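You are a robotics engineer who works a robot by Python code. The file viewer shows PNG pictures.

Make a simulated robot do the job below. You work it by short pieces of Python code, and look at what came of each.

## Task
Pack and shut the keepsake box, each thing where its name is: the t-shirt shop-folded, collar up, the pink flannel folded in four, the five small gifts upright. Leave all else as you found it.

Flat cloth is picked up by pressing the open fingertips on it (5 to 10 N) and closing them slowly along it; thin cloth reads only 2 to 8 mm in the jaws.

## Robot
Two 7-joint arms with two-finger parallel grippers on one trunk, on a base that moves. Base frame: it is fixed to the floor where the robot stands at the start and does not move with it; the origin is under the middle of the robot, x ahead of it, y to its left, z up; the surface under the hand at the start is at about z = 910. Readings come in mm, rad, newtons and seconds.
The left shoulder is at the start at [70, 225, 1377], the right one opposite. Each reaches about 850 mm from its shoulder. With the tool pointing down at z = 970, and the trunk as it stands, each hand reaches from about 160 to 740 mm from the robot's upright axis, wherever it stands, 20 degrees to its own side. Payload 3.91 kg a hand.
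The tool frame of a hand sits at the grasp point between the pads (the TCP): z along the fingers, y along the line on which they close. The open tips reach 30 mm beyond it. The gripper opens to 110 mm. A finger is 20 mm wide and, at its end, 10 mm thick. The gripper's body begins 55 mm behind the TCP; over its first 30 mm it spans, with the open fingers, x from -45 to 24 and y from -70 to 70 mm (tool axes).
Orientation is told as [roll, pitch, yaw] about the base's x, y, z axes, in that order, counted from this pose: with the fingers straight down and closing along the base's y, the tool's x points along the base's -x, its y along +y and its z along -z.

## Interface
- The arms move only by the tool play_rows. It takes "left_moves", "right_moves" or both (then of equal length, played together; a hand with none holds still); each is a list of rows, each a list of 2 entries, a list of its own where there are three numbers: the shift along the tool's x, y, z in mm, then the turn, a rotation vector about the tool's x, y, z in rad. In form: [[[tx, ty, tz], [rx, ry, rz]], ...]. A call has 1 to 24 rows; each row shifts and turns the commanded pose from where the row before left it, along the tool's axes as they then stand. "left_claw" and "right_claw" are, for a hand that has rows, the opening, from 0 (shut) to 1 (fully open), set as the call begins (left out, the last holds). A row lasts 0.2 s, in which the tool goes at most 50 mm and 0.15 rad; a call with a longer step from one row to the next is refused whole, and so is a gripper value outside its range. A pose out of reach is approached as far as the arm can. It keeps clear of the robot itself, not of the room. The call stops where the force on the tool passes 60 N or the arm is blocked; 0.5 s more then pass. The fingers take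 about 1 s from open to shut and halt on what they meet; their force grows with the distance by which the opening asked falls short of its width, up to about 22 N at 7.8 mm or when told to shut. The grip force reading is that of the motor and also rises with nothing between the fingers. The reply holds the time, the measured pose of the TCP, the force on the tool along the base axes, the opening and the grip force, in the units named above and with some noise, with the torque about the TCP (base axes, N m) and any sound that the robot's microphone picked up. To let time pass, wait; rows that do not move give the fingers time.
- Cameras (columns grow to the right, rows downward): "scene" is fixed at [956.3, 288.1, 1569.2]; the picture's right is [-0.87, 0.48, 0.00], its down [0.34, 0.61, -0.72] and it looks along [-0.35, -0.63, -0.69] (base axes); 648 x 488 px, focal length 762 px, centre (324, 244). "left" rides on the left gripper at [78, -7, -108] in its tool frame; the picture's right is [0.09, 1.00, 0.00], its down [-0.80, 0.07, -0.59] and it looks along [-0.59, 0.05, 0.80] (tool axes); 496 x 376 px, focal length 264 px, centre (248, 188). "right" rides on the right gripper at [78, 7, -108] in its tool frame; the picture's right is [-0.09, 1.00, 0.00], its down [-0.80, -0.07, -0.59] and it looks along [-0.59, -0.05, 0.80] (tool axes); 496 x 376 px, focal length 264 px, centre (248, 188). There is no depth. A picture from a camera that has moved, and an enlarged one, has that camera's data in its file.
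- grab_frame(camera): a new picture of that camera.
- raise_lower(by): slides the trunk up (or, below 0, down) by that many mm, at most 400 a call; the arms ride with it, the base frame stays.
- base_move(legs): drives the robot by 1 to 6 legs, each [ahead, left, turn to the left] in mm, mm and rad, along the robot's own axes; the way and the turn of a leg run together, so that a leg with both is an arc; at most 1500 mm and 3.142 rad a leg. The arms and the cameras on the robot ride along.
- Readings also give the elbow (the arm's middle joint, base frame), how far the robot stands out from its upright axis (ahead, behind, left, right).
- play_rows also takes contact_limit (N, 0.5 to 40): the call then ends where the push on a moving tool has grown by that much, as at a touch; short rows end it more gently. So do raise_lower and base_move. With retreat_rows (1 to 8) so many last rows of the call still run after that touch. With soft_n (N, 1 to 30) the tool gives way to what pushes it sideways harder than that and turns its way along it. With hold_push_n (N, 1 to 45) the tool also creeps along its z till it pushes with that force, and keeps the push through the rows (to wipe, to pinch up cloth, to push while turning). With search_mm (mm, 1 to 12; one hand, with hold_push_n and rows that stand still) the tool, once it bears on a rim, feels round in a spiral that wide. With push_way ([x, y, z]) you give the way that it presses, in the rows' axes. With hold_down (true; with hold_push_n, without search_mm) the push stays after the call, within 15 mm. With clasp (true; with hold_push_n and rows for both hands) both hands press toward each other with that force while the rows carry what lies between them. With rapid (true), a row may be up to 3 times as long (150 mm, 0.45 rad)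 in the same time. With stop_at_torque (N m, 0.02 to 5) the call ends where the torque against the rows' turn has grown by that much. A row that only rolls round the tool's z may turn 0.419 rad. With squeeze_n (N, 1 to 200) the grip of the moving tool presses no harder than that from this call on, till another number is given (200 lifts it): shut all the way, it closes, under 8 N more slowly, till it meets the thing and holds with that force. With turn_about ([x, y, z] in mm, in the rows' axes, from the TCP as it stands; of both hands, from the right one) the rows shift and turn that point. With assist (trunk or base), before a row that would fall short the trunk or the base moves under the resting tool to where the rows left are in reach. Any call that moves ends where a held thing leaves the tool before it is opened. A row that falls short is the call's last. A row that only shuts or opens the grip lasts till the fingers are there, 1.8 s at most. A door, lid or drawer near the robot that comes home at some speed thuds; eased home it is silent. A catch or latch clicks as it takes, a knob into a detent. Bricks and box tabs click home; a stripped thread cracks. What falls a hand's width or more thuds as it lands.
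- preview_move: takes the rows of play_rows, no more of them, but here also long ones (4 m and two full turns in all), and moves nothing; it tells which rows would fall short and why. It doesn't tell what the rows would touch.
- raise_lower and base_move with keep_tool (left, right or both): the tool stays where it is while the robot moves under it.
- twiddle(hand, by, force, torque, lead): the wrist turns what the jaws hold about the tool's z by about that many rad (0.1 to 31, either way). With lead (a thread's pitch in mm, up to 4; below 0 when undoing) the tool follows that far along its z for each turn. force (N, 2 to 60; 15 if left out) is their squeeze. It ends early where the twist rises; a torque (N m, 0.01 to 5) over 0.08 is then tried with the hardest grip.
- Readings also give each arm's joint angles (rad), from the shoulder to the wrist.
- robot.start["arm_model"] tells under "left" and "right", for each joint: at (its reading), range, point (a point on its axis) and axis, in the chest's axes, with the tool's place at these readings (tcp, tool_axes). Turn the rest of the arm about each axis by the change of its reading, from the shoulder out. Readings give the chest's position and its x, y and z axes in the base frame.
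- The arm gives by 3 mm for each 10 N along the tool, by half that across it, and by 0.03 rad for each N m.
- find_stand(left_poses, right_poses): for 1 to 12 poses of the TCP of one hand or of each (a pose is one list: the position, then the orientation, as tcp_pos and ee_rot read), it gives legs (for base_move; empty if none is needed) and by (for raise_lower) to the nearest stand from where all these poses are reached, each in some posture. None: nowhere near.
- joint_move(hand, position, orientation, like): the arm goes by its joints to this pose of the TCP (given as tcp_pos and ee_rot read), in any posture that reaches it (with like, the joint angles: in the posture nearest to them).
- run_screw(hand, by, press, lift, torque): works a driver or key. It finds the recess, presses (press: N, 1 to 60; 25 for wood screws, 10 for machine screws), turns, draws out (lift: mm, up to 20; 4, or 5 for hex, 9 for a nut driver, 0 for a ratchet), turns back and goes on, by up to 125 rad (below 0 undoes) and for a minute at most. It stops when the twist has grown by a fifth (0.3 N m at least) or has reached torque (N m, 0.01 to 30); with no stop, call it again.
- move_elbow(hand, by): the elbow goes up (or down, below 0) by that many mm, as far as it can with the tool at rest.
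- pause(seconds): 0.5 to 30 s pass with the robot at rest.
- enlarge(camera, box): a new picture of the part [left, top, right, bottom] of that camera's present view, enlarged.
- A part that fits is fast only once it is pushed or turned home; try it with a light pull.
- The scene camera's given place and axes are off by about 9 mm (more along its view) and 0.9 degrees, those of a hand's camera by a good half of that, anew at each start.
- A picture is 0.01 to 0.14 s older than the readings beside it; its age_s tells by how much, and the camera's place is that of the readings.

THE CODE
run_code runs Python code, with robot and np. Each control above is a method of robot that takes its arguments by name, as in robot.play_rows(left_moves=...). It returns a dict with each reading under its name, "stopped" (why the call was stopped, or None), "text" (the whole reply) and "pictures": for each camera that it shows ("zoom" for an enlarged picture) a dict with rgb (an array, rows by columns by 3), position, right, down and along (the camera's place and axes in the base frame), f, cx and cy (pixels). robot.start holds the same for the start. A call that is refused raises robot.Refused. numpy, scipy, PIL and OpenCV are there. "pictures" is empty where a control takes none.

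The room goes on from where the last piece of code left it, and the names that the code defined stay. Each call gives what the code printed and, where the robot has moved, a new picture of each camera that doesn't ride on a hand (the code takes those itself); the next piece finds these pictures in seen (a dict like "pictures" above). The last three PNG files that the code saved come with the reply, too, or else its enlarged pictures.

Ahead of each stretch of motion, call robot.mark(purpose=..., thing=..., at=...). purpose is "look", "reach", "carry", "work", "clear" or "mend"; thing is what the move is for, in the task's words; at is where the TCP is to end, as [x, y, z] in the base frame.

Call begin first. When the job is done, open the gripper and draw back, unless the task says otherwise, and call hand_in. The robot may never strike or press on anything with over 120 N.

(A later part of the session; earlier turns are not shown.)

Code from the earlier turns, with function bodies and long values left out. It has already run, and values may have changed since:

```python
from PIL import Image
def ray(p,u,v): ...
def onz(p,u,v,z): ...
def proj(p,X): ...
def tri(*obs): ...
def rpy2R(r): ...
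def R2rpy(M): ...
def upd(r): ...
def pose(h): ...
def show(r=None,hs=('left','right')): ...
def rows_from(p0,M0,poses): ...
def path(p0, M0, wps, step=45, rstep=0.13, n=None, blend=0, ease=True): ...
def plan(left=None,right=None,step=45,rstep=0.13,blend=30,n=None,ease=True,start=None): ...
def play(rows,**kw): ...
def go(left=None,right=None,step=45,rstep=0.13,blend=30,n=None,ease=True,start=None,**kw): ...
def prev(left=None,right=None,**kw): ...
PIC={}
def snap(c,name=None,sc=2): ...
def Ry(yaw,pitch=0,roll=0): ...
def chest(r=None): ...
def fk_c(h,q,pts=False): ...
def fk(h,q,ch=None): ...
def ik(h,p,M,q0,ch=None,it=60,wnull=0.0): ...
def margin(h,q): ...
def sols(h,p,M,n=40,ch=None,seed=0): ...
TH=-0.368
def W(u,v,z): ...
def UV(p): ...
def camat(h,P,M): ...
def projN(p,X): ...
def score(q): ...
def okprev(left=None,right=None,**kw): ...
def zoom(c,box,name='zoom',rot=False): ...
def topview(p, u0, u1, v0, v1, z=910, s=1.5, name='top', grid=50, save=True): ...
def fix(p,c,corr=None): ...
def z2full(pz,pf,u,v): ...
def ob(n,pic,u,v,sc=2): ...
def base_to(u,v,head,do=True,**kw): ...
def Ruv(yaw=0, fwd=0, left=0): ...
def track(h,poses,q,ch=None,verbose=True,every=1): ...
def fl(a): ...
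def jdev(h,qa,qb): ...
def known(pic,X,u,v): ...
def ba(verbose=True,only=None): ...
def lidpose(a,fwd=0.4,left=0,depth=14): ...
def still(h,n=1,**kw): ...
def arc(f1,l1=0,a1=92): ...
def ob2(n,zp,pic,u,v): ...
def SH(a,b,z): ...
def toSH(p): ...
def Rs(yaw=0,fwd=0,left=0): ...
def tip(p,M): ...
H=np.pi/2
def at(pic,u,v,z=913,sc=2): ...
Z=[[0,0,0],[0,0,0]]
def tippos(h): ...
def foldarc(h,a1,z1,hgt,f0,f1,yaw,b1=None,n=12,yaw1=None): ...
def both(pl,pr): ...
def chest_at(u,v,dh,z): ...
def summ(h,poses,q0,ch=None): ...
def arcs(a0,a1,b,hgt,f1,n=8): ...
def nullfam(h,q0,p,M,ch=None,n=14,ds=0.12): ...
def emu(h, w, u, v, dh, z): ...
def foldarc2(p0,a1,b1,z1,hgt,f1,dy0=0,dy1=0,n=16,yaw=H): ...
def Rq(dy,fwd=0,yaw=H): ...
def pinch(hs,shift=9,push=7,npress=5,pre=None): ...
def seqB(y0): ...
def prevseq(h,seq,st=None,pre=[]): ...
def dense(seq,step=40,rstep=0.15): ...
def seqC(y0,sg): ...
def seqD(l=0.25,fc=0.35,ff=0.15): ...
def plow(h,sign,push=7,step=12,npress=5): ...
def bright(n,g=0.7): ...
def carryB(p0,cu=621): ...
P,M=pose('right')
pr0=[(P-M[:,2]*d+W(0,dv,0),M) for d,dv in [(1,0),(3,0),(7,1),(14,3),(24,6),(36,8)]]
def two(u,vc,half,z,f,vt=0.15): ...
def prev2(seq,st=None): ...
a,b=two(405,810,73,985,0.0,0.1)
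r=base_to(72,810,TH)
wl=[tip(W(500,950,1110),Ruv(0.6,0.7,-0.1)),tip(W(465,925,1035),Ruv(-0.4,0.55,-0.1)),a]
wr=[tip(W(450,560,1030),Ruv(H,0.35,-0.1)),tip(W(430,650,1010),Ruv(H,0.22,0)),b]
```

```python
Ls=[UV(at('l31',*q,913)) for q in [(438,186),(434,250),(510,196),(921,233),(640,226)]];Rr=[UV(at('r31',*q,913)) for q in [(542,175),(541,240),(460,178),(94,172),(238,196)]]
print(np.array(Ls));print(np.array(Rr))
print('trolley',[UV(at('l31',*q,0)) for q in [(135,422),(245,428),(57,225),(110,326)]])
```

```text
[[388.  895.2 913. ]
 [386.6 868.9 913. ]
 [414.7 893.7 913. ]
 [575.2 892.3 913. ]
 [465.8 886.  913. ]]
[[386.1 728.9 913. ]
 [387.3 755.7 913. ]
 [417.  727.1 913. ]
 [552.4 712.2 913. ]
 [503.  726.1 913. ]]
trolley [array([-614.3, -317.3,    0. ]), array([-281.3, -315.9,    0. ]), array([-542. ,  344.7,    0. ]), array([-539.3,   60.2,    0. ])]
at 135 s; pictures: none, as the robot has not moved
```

```python
wl=[tip(W(408,883,920),Ruv(-H,0,-0.05))];wr=[tip(W(406.5,741,920),Ruv(H,0,0.05))]
def pinch2(hs,push=7,npress=6):
    r=upd(robot.play_rows(**{h+'_moves':[Z]*npress for h in hs},hold_push_n=push));show(hs=hs)
    r=upd(robot.play_rows(**{h+'_moves':[Z]*2 for h in hs},hold_push_n=push,squeeze_n=21,**{h+'_claw':0 for h in hs}));show(hs=hs);return r
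if okprev(left=wl,right=wr,step=25):
    go(left=wl,right=wr,step=25)
    robot.mark(purpose='work',thing='the pink flannel (pinch)',at=fl(wr[0][0]-[0,0,8]))
    pinch2(['left','right'])
    snap('left','l32');snap('right','r32')
```

```text
every row is in reach
t 138.1 stopped: None base [354.7, 727.6, -0.357] trunk [-935.0, 5.0]
  left [699.6, 678.2, 942.1] [0.002, -0.049, -1.936] F [-0.6, 1.0, 8.5] gap 26.2 gf 0.3 q [-0.251, 0.04, -0.335, 1.838, -0.457, -1.571, -0.784] el [452.0, 939.0, 1145.0]
  right [646.1, 544.5, 942.8] [0.005, -0.047, 1.203] F [2.3, 1.1, 1.9] gap 26.8 gf 0.1 q [-0.25, 0.035, -0.335, 1.838, -0.504, -1.578, -0.724] el [291.0, 509.0, 1145.0]
t 143.5 stopped: None base [354.8, 727.6, -0.357] trunk [-935.0, 5.0]
  left [699.8, 677.8, 942.2] [0.005, -0.045, -1.932] F [1.3, 0.6, 7.1] gap 0.0 gf 4.8 q [-0.248, 0.047, -0.344, 1.838, -0.454, -1.569, -0.775] el [454.0, 940.0, 1145.0]
  right [646.7, 545.1, 941.8] [0.0, -0.051, 1.203] F [0.9, 1.6, 6.7] gap 0.0 gf 9.6 q [-0.25, 0.04, -0.339, 1.834, -0.504, -1.567, -0.721] el [291.0, 507.0, 1145.0]
at 144 s; pictures: scene, l32.png, r32.png
```

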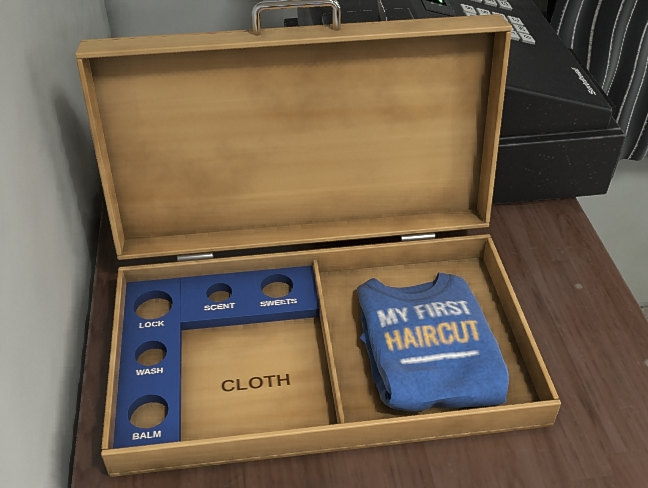

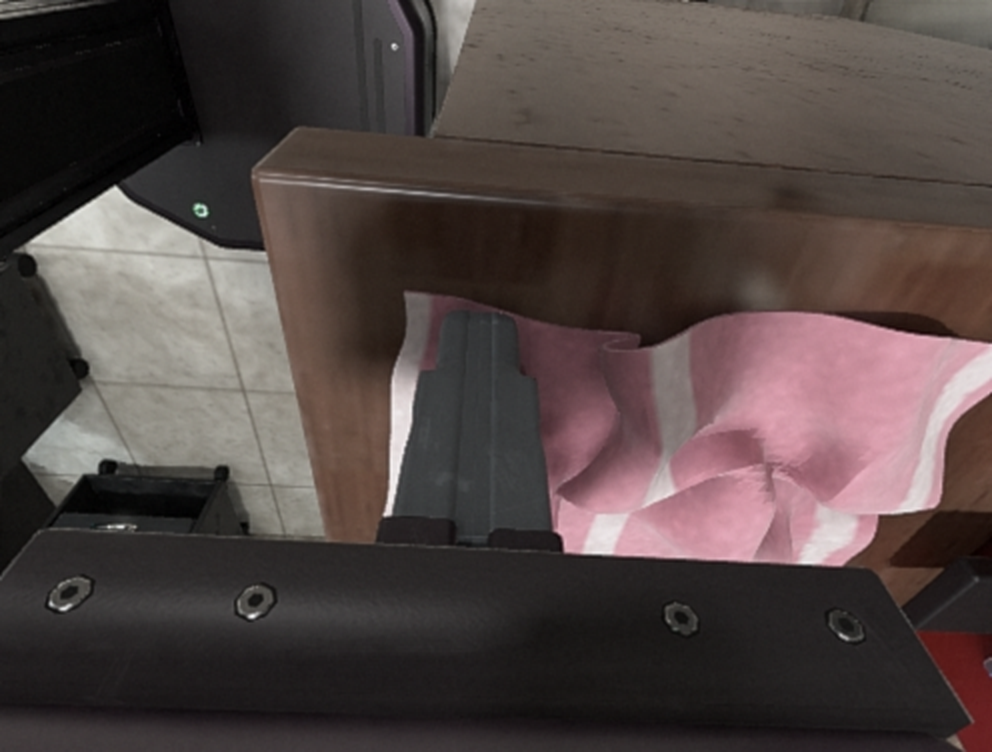

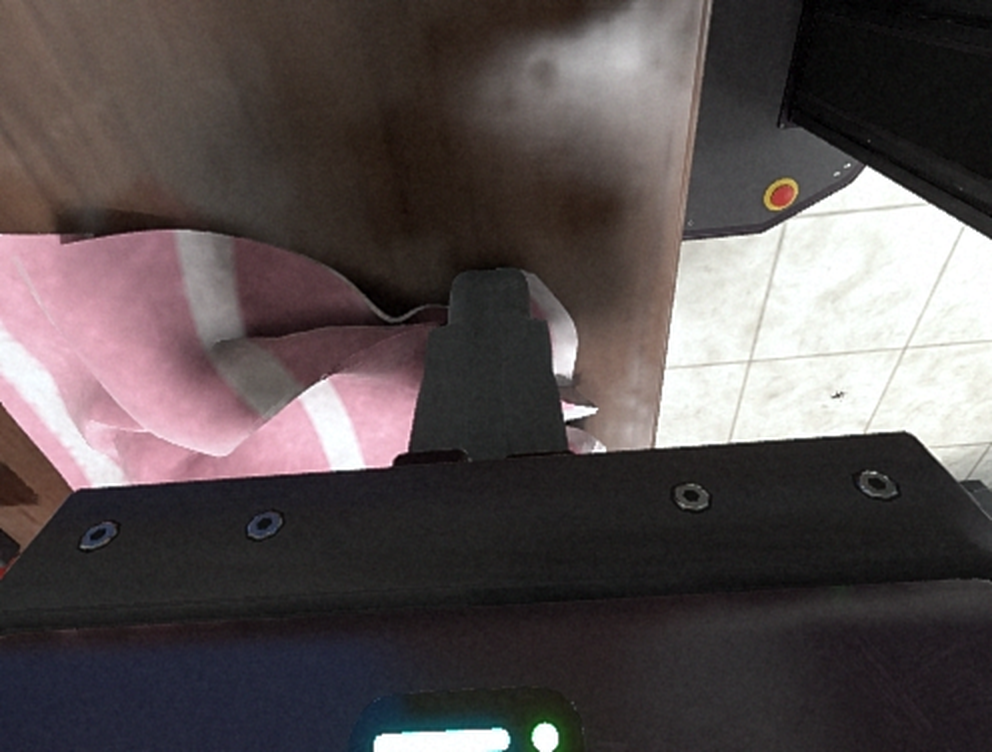

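```python
Pl,Ml=pose('left');Pr,Mr=pose('right')
robot.mark(purpose='mend',thing='the pink flannel (pinch again)',at=fl(Pr+[0,0,45]))
go(left=[(Pl+[0,0,22],Ml)],right=[(Pr+[0,0,22],Mr)],n=2,ease=False)
go(left=[(Pl+W(8,0,45),Ml)],right=[(Pr+W(12,0,45),Mr)],n=3,left_claw=0.4,right_claw=0.4);show()
snap('left','l33');snap('right','r33');
```

```text
t 145.6 stopped: None base [354.8, 727.6, -0.357] trunk [-935.0, 5.0]
  left [707.9, 673.9, 986.9] [0.005, -0.049, -1.934] F [1.2, 0.6, -0.4] gap 44.5 gf 0.2 q [-0.251, -0.035, -0.297, 1.941, -0.471, -1.703, -0.827] el [445.0, 918.0, 1145.0]
  right [658.4, 540.2, 986.8] [0.004, -0.056, 1.203] F [0.1, 0.6, -0.2] gap 43.8 gf 0.0 q [-0.246, -0.061, -0.276, 1.929, -0.522, -1.712, -0.791] el [302.0, 534.0, 1145.0]
at 146 s; pictures: scene, l33.png, r33.png
```

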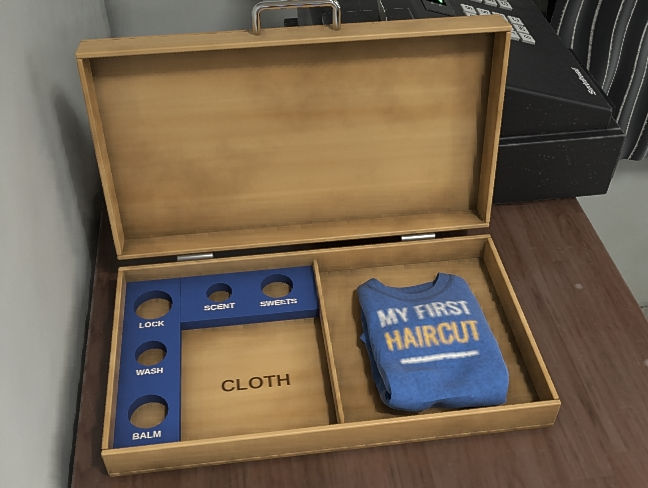

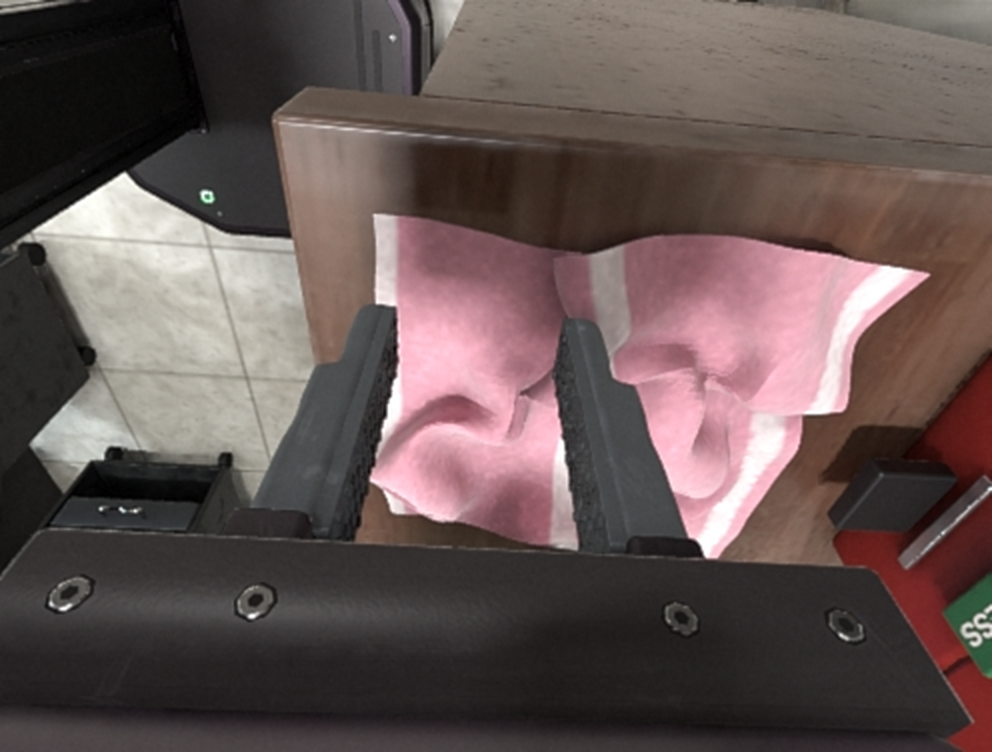

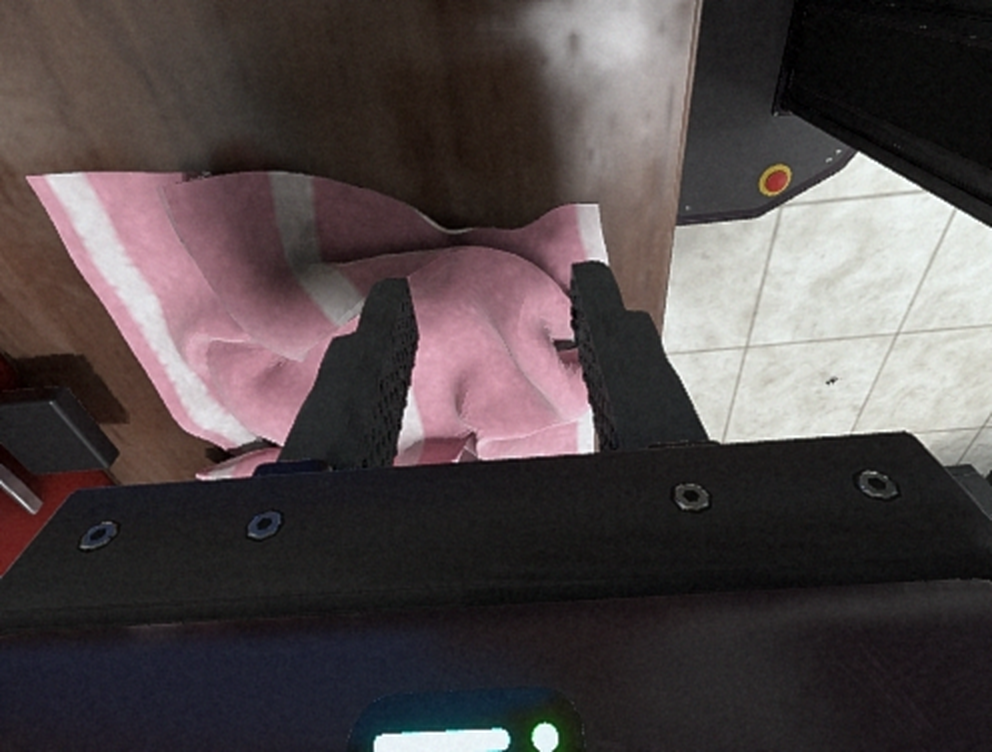

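```python
print(np.array([UV(at('l33',*q,913)) for q in [(373,213),(373,290),(450,223),(500,240),(555,252)]]))
print(np.array([UV(at('r33',*q,z)) for q,z in [((597,204),913),((606,260),913),((560,207),913),((515,228),925),((455,231),928),((400,203),915),((465,246),945)]]))
zoom('right',[170,80,330,190],'z1');
```

```text
[[382.9 898.2 913. ]
 [381.4 869.4 913. ]
 [408.  897.1 913. ]
 [425.  892.6 913. ]
 [444.2 889.9 913. ]]
[[384.9 734.4 913. ]
 [381.  755.6 913. ]
 [397.3 734.2 913. ]
 [413.1 734.9 925. ]
 [432.2 732.7 928. ]
 [450.4 727.  915. ]
 [428.1 730.  945. ]]
z1 (376, 496, 3)
at 146 s; pictures: z1.png
```

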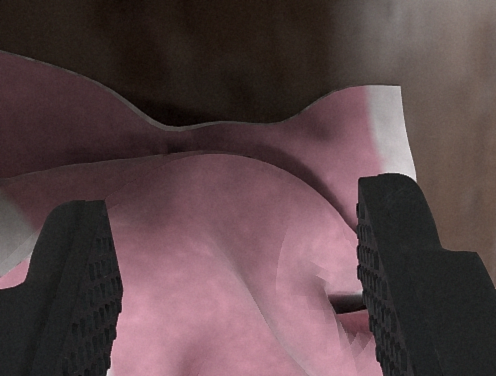

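```python
for z in (915,925,935,945,955):
    print(z,'r33',UV(at('r33',465,246,z)),'r31',UV(at('r31',435,244,z)),'l31',UV(at('l31',510,497,z)),'l33',UV(at('l33',440,521,z)),UV(at('l33',500,535,z)))
zoom('left',[170,180,300,280],'z2');zoom('right',[200,90,320,200],'z1');
```

```text
915 r33 [431.  744.3 915. ] r31 [430.6 752.3 915. ] l31 [433.4 706.1 915. ] l33 [409.  735.2 915. ] [441.3 725.4 915. ]
925 r33 [430.  739.5 925. ] r31 [428.9 747.1 925. ] l31 [431.8 720.5 925. ] l33 [409.4 749.5 925. ] [439.7 740.2 925. ]
935 r33 [429.  734.8 935. ] r31 [427.3 741.9 935. ] l31 [430.2 734.8 935. ] l33 [409.8 763.7 935. ] [438.2 755.1 935. ]
945 r33 [428.1 730.  945. ] r31 [425.6 736.7 945. ] l31 [428.6 749.2 945. ] l33 [410.2 777.9 945. ] [436.6 769.9 945. ]
955 r33 [427.1 725.2 955. ] r31 [424.  731.4 955. ] l31 [427.1 763.6 955. ] l33 [410.6 792.2 955. ] [435.1 784.7 955. ]
z2 (376, 496, 3)
z1 (376, 496, 3)
at 146 s; pictures: z2.png, z1.png
```

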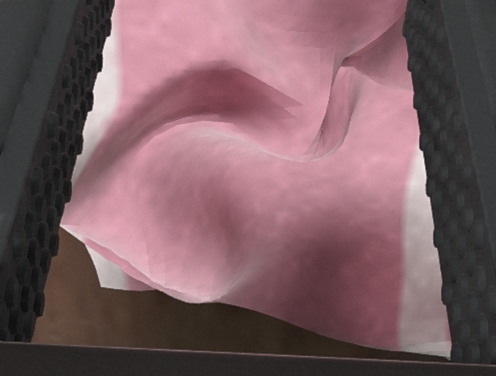

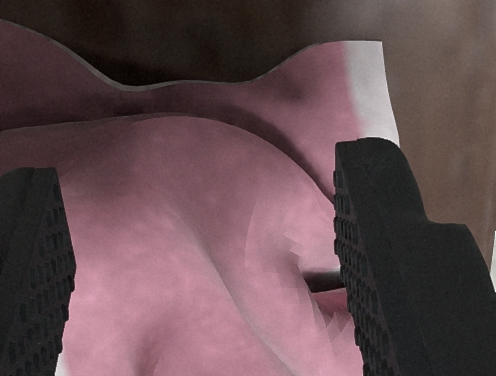

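```python
wl=[tip(W(413,885,918),Ruv(-H,0,0))]
if okprev(left=wl,step=22):
    robot.mark(purpose='mend',thing='the pink flannel (left corner)',at=fl(wl[0][0]-[0,0,6]))
    go(left=wl,step=22,left_claw=0.35)
    pinch2(['left'],push=9,npress=6)
    snap('left','l34')
```

```text
every row is in reach
t 148.7 stopped: None base [354.7, 727.6, -0.357] trunk [-935.0, 5.0]
  left [703.6, 676.6, 942.1] [0.007, 0.003, -1.932] F [-0.2, 2.6, 9.4] gap 38.2 gf 0.1 q [-0.204, 0.084, -0.4, 1.819, -0.445, -1.593, -0.721] el [469.0, 945.0, 1143.0]
t 150.5 stopped: None base [354.8, 727.6, -0.357] trunk [-935.0, 5.0]
  left [703.8, 675.9, 941.8] [0.0, -0.003, -1.936] F [0.8, 1.1, 9.4] gap 2.5 gf 20.7 q [-0.206, 0.07, -0.386, 1.813, -0.45, -1.597, -0.735] el [467.0, 942.0, 1143.0]
at 151 s; pictures: scene, l34.png
```

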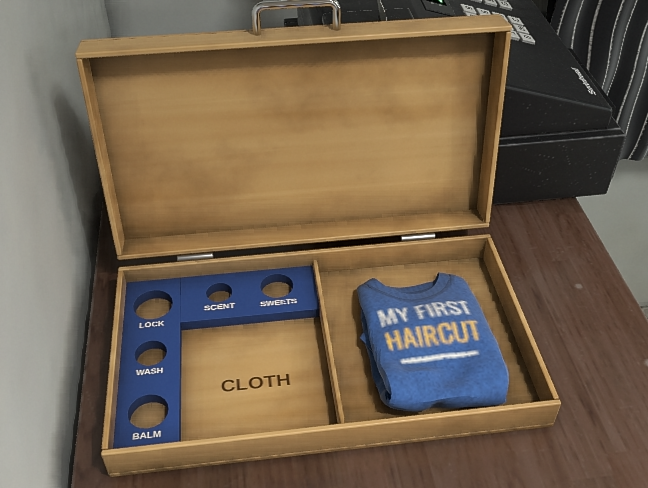

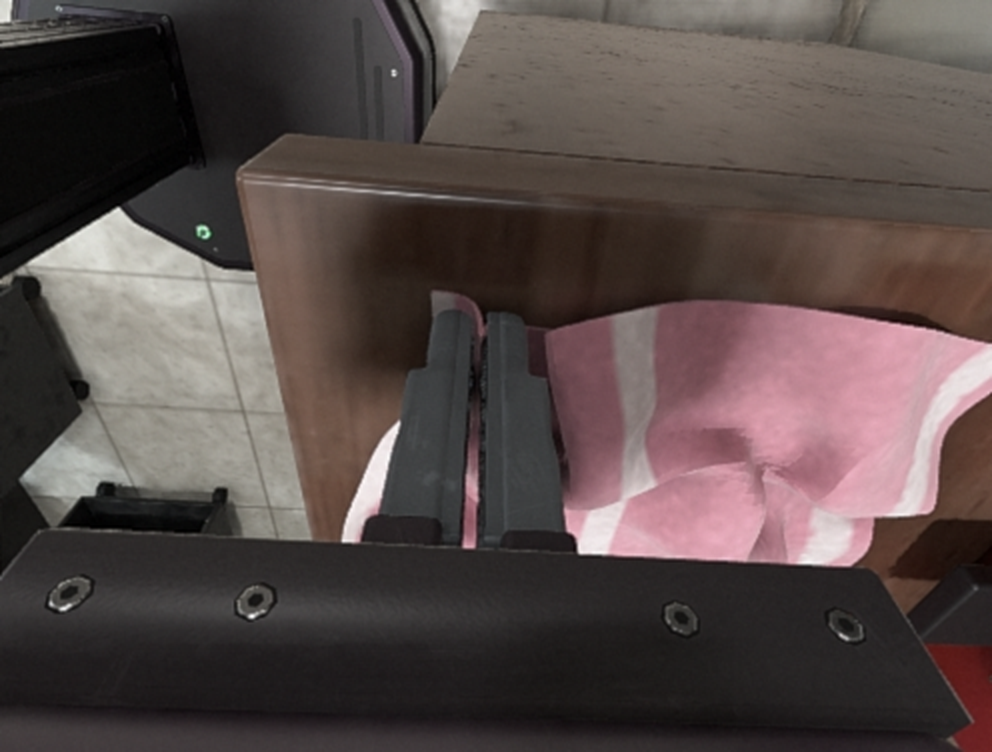

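```python
wl=[tip(W(413,900,940),Ruv(-H,0.05,0)),tip(W(415,965,965),Ruv(-H,0.12,0))]
if okprev(left=wl,step=16):
    robot.mark(purpose='work',thing='the pink flannel (spread it)',at=fl(wl[-1][0]))
    go(left=wl,step=16,blend=15);show()
    snap('left','l35');snap('right','r35')
```

```text
every row is in reach
t 152.5 stopped: None base [354.8, 727.6, -0.357] trunk [-935.0, 5.0]
  left [731.1, 753.6, 990.6] [0.119, 0.003, -1.937] F [2.2, 2.2, -1.5] gap 2.5 gf 20.8 q [-0.387, 0.068, -0.131, 2.093, -0.525, -1.585, -0.906] el [421.0, 964.0, 1155.0]
  right [658.4, 540.7, 986.6] [0.004, -0.054, 1.203] F [2.5, 2.1, 1.2] gap 43.8 gf 0.1 q [-0.246, -0.061, -0.276, 1.929, -0.522, -1.712, -0.791] el [302.0, 534.0, 1145.0]
at 153 s; pictures: scene, l35.png, r35.png
```

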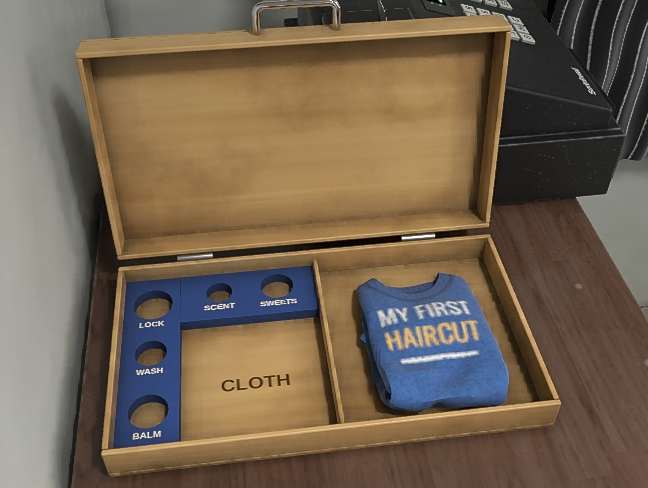

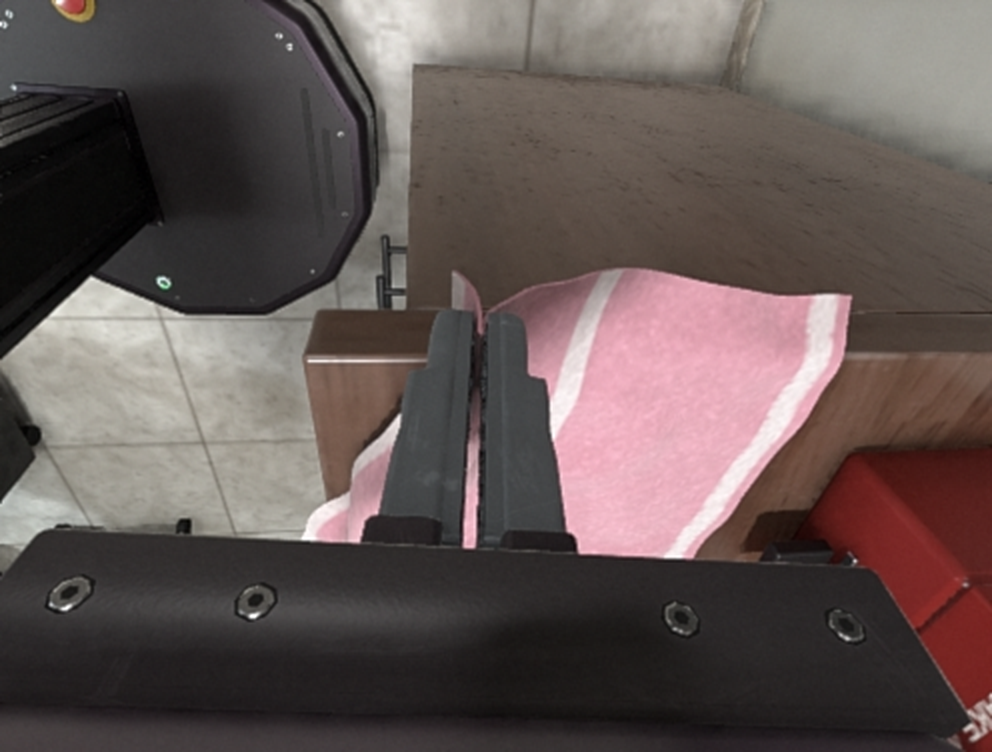

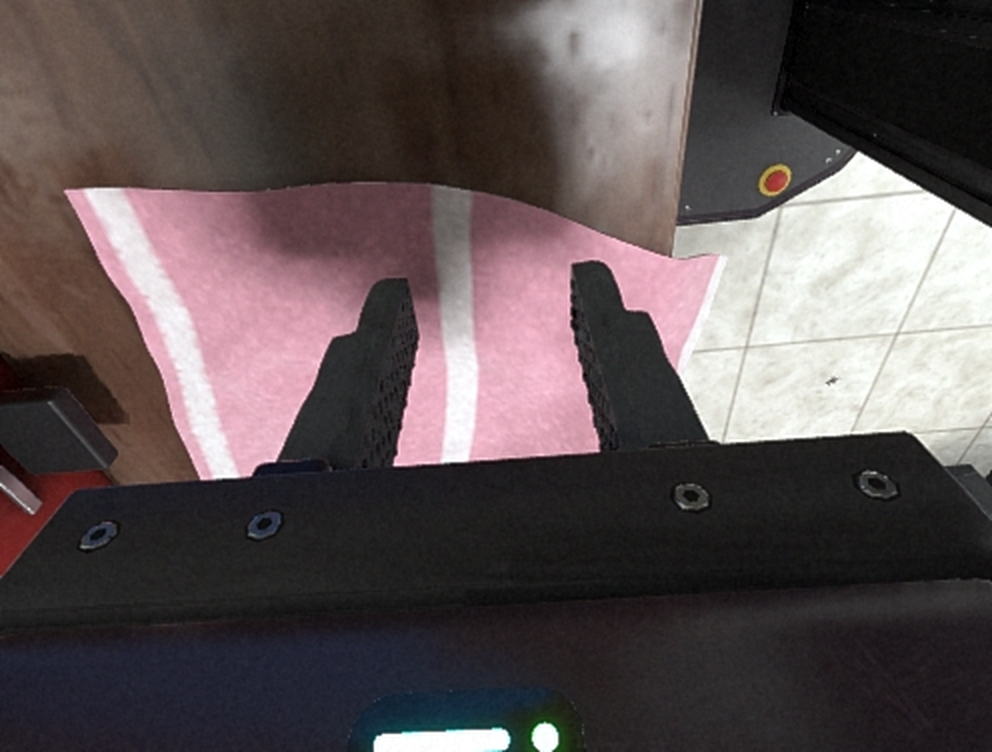

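```python
print(np.array([UV(at('r35',*q,913)) for q in [(65,189),(80,188),(121,188),(250,191),(350,183),(431,184),(470,190),(540,210),(620,240),(670,255),(722,255),(716,255)]]))
print(np.array([UV(at('r35',*q,913)) for q in [(203,478),(212,478),(238,476),(441,462),(473,460),(437,290),(473,290),(140,320),(158,320),(188,320)]]))
print(np.array([UV(at('l35',*q,913)) for q in [(852,296),(838,294),(808,295),(627,268),(603,270),(700,555),(690,555),(665,555),(305,535)]]))
a=topview(fix(PIC['r35'],'right'),310,600,690,980,z=913,s=2,name='t1',grid=25);b=topview(fix(PIC['l35'],'left'),310,600,690,980,z=913,s=2,name='t2',grid=25)
Image.fromarray(np.hstack([np.array(Image.open(n+'.png')) for n in ['t1','t2']])).save('top.png')
import os;os.remove('t1.png');os.remove('t2.png')
```

```text
[[558.6 713.  913. ]
 [553.5 713.1 913. ]
 [540.3 714.4 913. ]
 [498.9 719.3 913. ]
 [465.6 719.8 913. ]
 [439.3 722.7 913. ]
 [426.9 725.8 913. ]
 [404.1 734.8 913. ]
 [376.4 748.4 913. ]
 [358.1 756.  913. ]
 [339.3 757.8 913. ]
 [341.5 757.6 913. ]]
[[578.4 858.  913. ]
 [573.9 858.4 913. ]
 [560.4 858.3 913. ]
 [457.5 858.3 913. ]
 [441.7 858.5 913. ]
 [443.8 762.2 913. ]
 [430.4 763.5 913. ]
 [560.7 764.2 913. ]
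 [553.8 764.9 913. ]
 [542.3 766.  913. ]]
[[575.4 958.5 913. ]
 [568.5 959.3 913. ]
 [555.3 958.5 913. ]
 [475.9 967.9 913. ]
 [466.8 966.8 913. ]
 [568.1 782.4 913. ]
 [561.4 783.  913. ]
 [544.9 784.5 913. ]
 [343.1 819.  913. ]]
at 153 s; pictures: top.png
```

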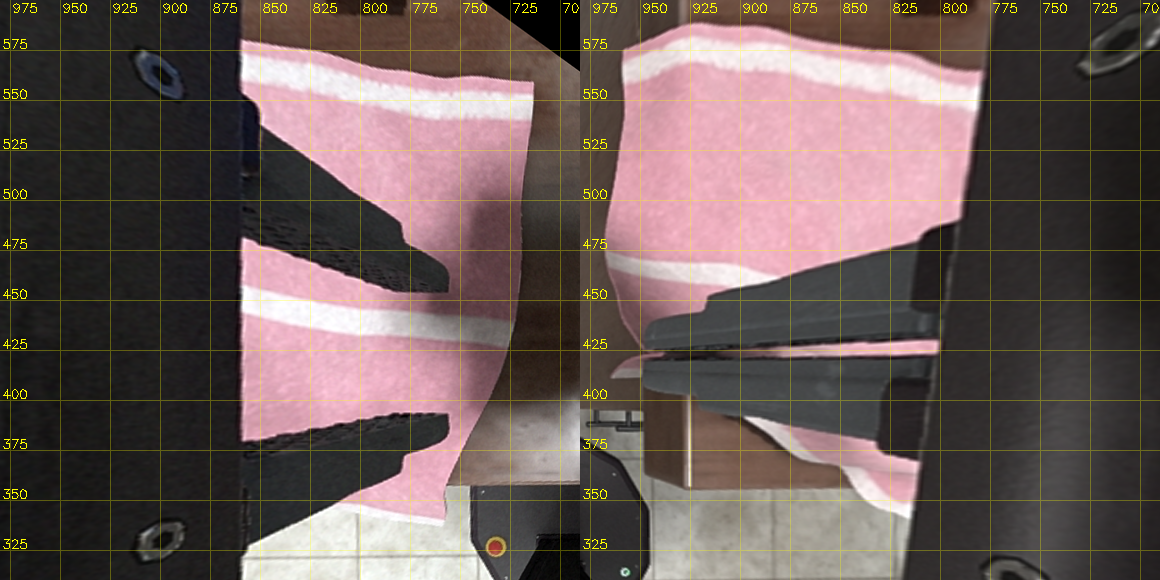

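```python
wr=[tip(W(440,741,945),Ruv(H-0.12,0,0)),tip(W(440.5,743,918),Ruv(H-0.12,0,0))]
if okprev(right=wr,step=18):
    robot.mark(purpose='reach',thing='the pink flannel (middle of the right edge)',at=fl(wr[-1][0]-[0,0,6]))
    go(right=wr,step=18,blend=10)
    snap('right','r36')
    robot.mark(purpose='work',thing='the pink flannel (pinch)',at=fl(wr[-1][0]-[0,0,6]))
    pinch2(['right'],push=9,npress=6)
    snap('right','r37')
```

```text
every row is in reach
t 155.5 stopped: None base [354.7, 727.6, -0.357] trunk [-935.0, 5.0]
  right [678.3, 534.8, 941.5] [-0.002, -0.003, 1.084] F [-1.4, 3.2, 9.2] gap 44.0 gf 0.1 q [-0.131, 0.035, -0.374, 1.738, -0.445, -1.6, -0.623] el [324.0, 497.0, 1140.0]
t 160.9 stopped: None base [354.8, 727.6, -0.357] trunk [-935.0, 5.0]
  right [679.2, 535.3, 941.5] [-0.005, -0.002, 1.082] F [1.6, 3.1, 7.3] gap 4.5 gf 3.3 q [-0.127, 0.04, -0.38, 1.737, -0.443, -1.6, -0.618] el [324.0, 496.0, 1140.0]
at 161 s; pictures: scene, r36.png, r37.png
```

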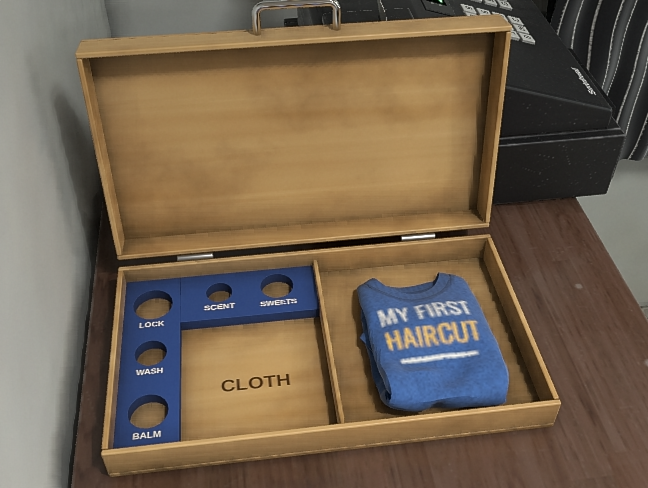

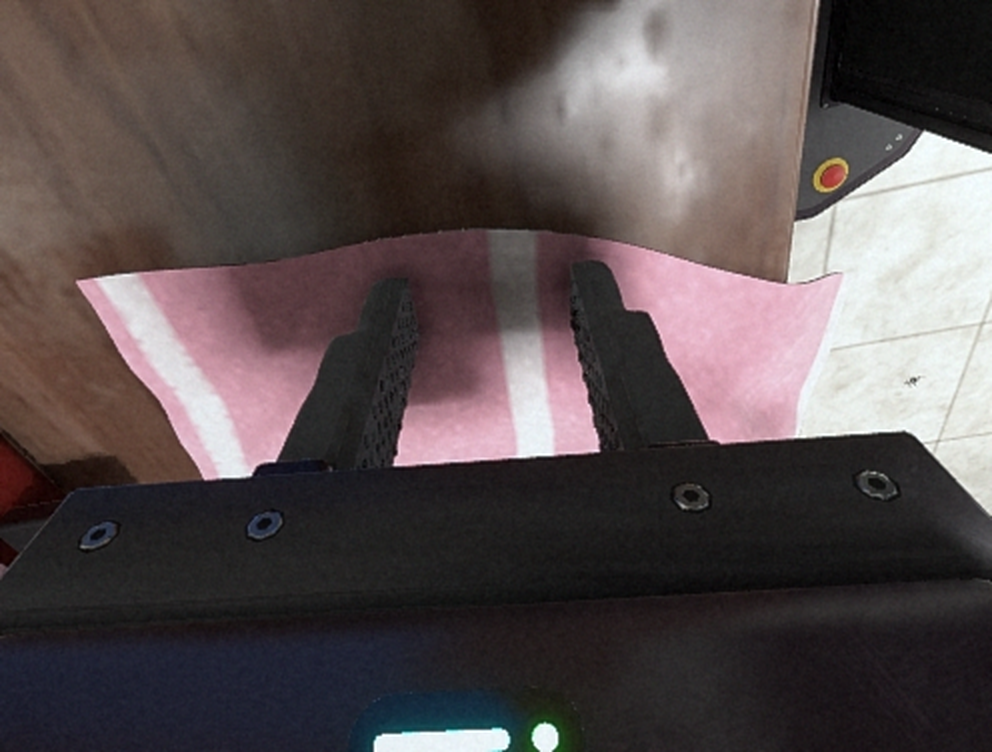

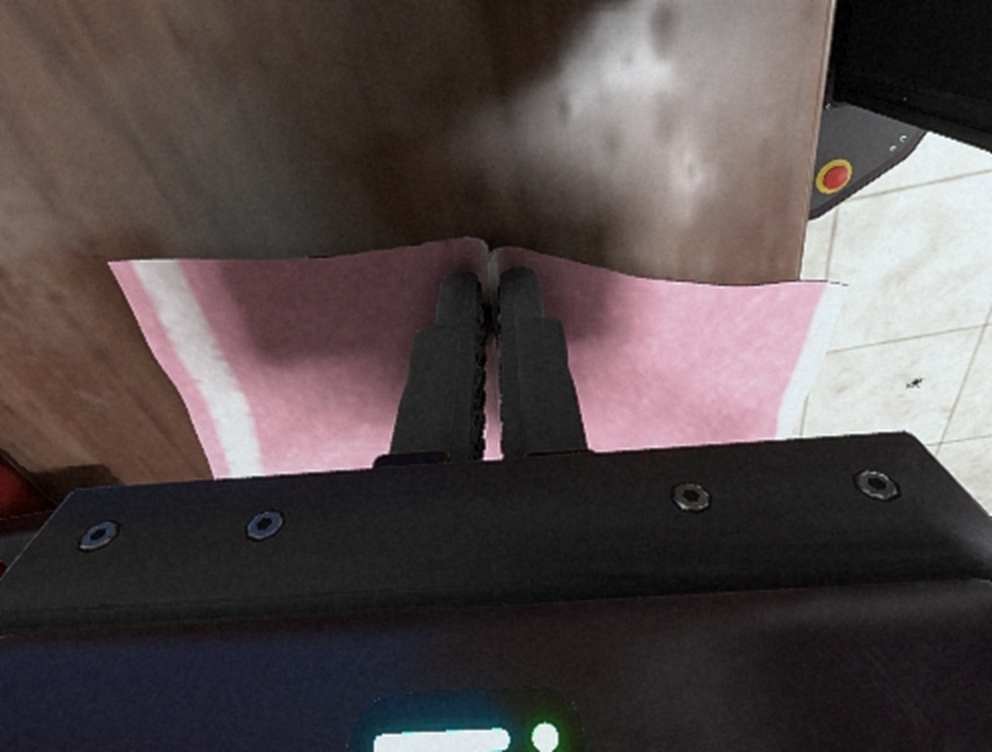

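```python
r=still('right',1,right_claw=0,squeeze_n=200);show(hs=['right'])
wr=[tip(W(447,722,922),Ruv(H-0.1,0,0)),tip(W(474,633,920),Ruv(H,0,0))]
wl=[tip(W(418,945,950),Ruv(-H,0.1,0)),tip(W(428,852,924),Ruv(-H,0.1,0))]
if okprev(left=wl,right=wr,step=18):
    robot.mark(purpose='work',thing='the pink flannel (slide it onto the counter)',at=fl(wr[-1][0]))
    go(left=wl,right=wr,step=18,blend=10);show()
    snap('left','l38');snap('right','r38')
```

```text
t 161.2 stopped: None base [354.8, 727.6, -0.357] trunk [-935.0, 5.0]
  right [679.2, 535.3, 941.5] [-0.005, -0.002, 1.082] F [1.6, 3.0, 7.6] gap 4.5 gf 3.0 q [-0.129, 0.038, -0.38, 1.738, -0.443, -1.6, -0.618] el [324.0, 496.0, 1140.0]
every row is in reach
t 163.3 stopped: None base [354.8, 727.6, -0.357] trunk [-935.0, 5.0]
  left [703.1, 642.2, 953.6] [0.103, -0.002, -1.944] F [0.6, 1.8, -0.4] gap 2.5 gf 20.3 q [-0.12, 0.157, -0.565, 1.822, -0.403, -1.545, -0.599] el [498.0, 955.0, 1142.0]
  right [668.8, 419.0, 946.2] [0.003, -0.002, 1.199] F [0.5, 1.3, 0.7] gap 2.5 gf 22.1 q [-0.134, -0.037, 0.021, 1.751, -0.611, -1.627, -0.976] el [329.0, 510.0, 1140.0]
at 163 s; pictures: scene, l38.png, r38.png
```

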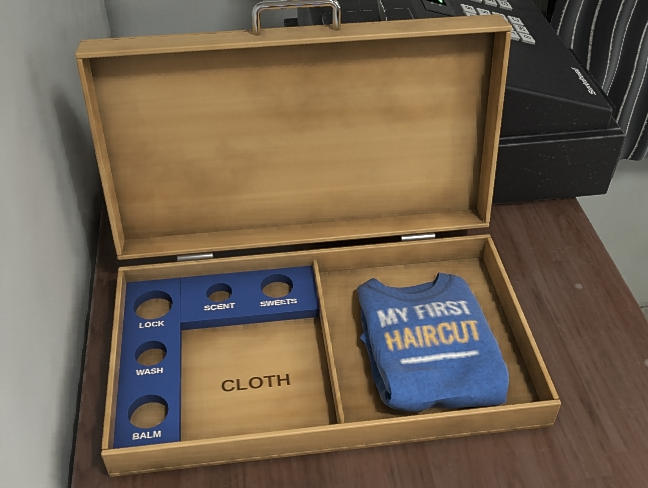

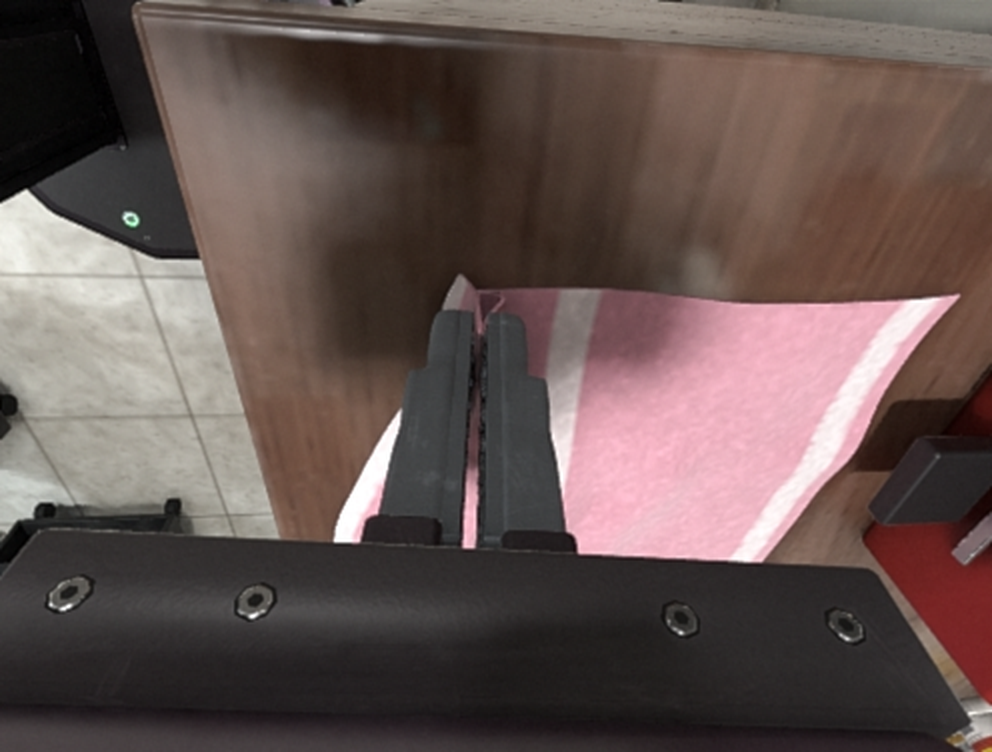

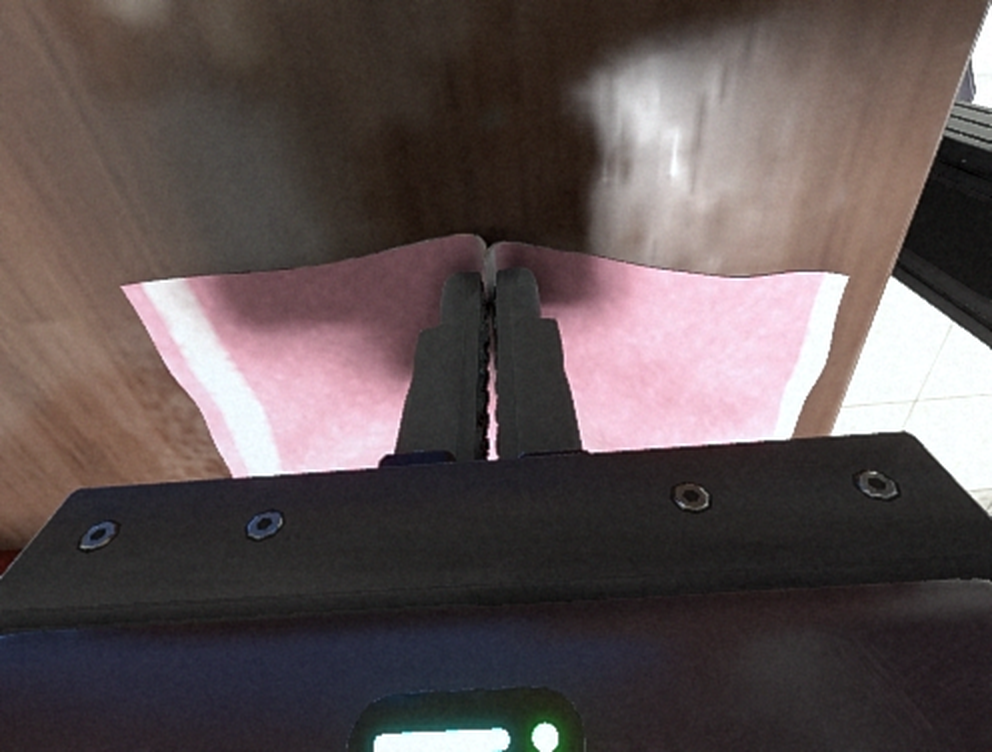

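```python
robot.mark(purpose='clear',thing='the pink flannel (left corner)',at=fl(W(455,842,990)))
go(left=[tip(W(405,853,930),Ruv(-H,0.3,0)),tip(W(390,853,926),Ruv(-H,0.4,0))],step=14,blend=8)
pl=[tip(W(u,v,z),Ruv(-H,f,0)) for u,v,z,f in [(388,853,930,.4),(385,853,934,.4),(381,853,940,.38),(378,853,955,.33),(390,851,975,.25),(418,847,982,.12),(445,843,974,.03),(455,842,964,0)]]
rows=both(pl,None);t=robot.preview_move(**rows)['text'];print(t)
if 'short' not in t:
    play(rows,left_claw=0.4);show()
    snap('left','l39');snap('right','r39')
```

```text
every row is in reach
t 166.8 stopped: None base [354.8, 727.6, -0.357] trunk [-935.0, 5.0]
  left [726.2, 622.0, 994.3] [-0.002, 0.002, -1.944] F [1.0, 0.1, -0.3] gap 44.5 gf 0.0 q [-0.052, -0.024, -0.478, 1.787, -0.258, -1.758, -0.853] el [499.0, 898.0, 1140.0]
  right [668.4, 419.5, 946.3] [0.003, -0.002, 1.199] F [1.2, 1.3, 0.4] gap 2.5 gf 21.9 q [-0.136, -0.037, 0.021, 1.752, -0.611, -1.627, -0.974] el [329.0, 510.0, 1140.0]
at 167 s; pictures: scene, l39.png, r39.png
```

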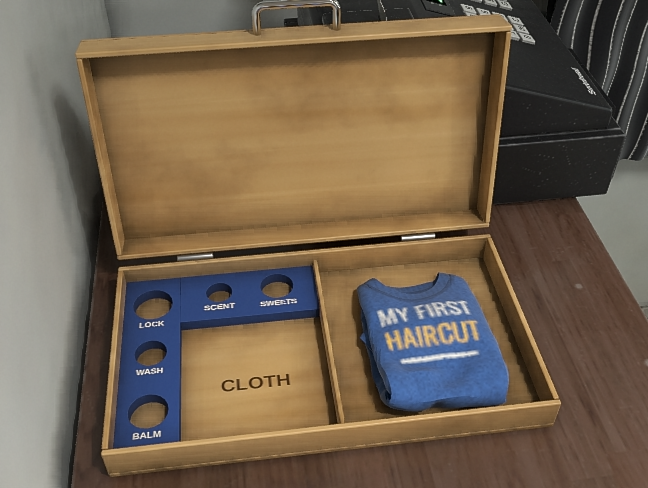

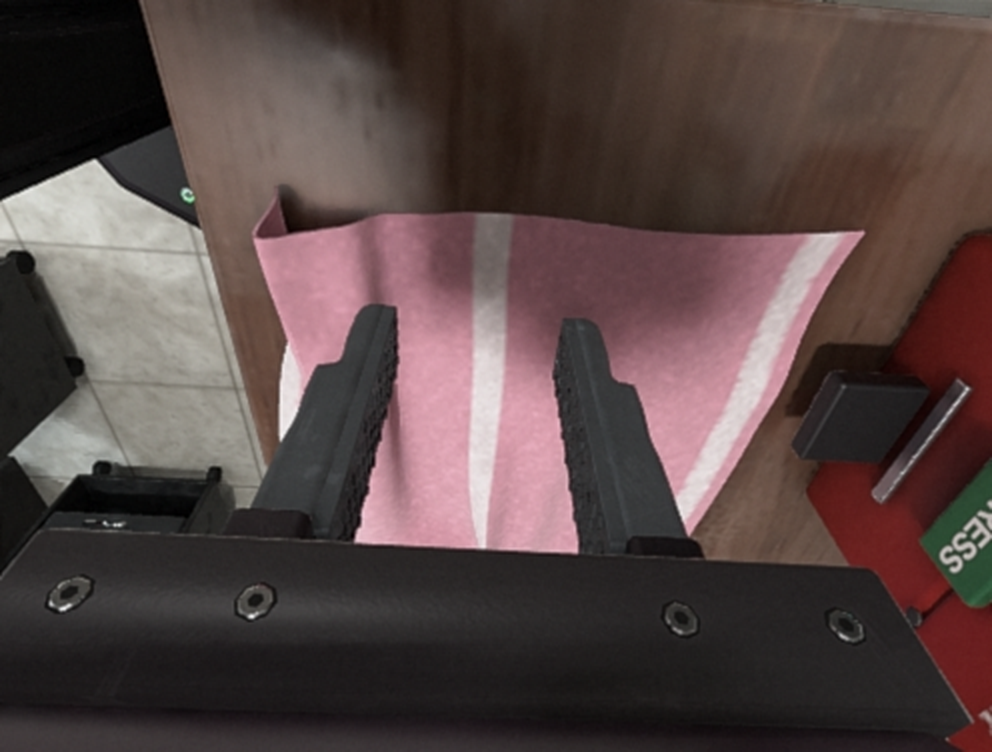

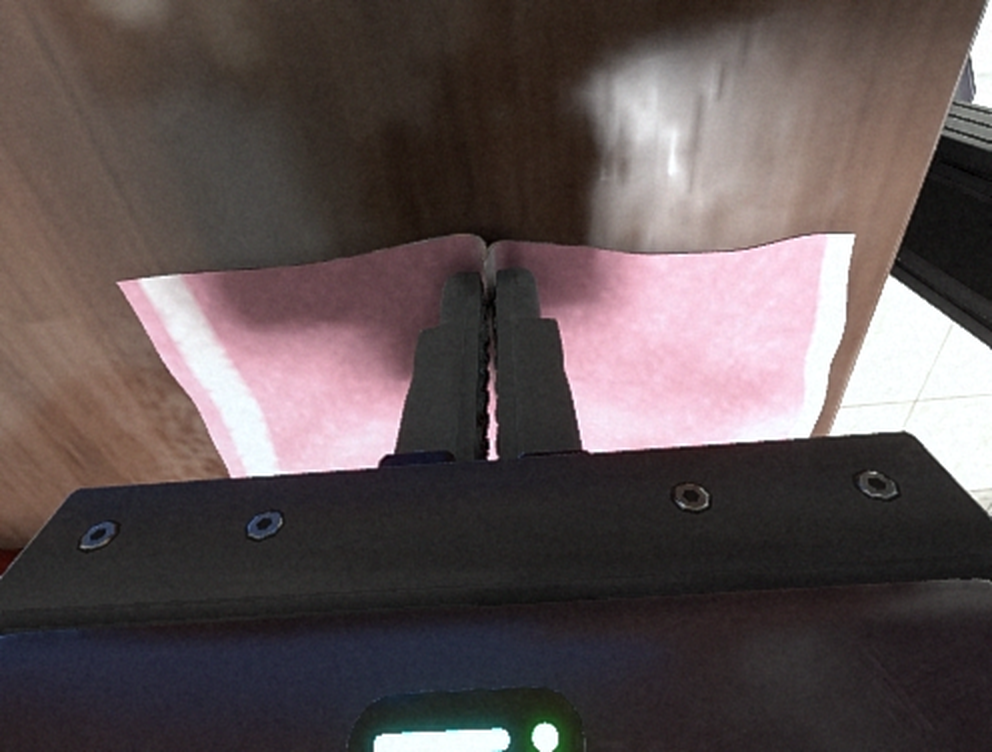

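```python
A=np.array([UV(at('l39',*q,913)) for q in [(476,212),(514,214),(472,280),(507,280),(470,400),(500,400),(863,232),(279,190)]]);print(A)
uc=(A[2,0]+A[3,0])/2+5;vc=(A[0,1]+A[1,1])/2-21;print(uc,vc)
wl=[tip(W(uc,vc,918),Ruv(-H+0.06,0,0))]
if okprev(left=wl,step=18):
    robot.mark(purpose='reach',thing='the pink flannel (middle of the left edge)',at=fl(wl[-1][0]-[0,0,6]))
    go(left=wl,step=18)
    robot.mark(purpose='work',thing='the pink flannel (pinch)',at=fl(wl[-1][0]-[0,0,6]))
    pinch2(['left'],push=9,npress=6)
    snap('left','l40')
```

```text
[[451.6 860.3 913. ]
 [464.6 860.7 913. ]
 [451.6 834.8 913. ]
 [464.6 835.8 913. ]
 [453.9 777.5 913. ]
 [466.9 778.6 913. ]
 [587.2 864.2 913. ]
 [385.8 862.4 913. ]]
463.1023306399764 839.5009328069896
every row is in reach
t 169.7 stopped: None base [354.8, 727.6, -0.357] trunk [-935.0, 5.0]
  left [735.9, 614.6, 941.9] [0.004, -0.003, -1.882] F [1.9, 0.5, 8.5] gap 43.5 gf 0.1 q [-0.012, -0.003, -0.499, 1.616, -0.23, -1.6, -0.794] el [512.0, 899.0, 1140.0]
t 175.1 stopped: None base [354.8, 727.6, -0.357] trunk [-935.0, 5.0]
  left [735.2, 614.9, 941.8] [0.003, -0.003, -1.876] F [-0.1, 1.0, 10.1] gap 5.2 gf 2.6 q [-0.012, -0.002, -0.501, 1.614, -0.229, -1.6, -0.787] el [512.0, 900.0, 1140.0]
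at 175 s; pictures: scene, l40.png
```

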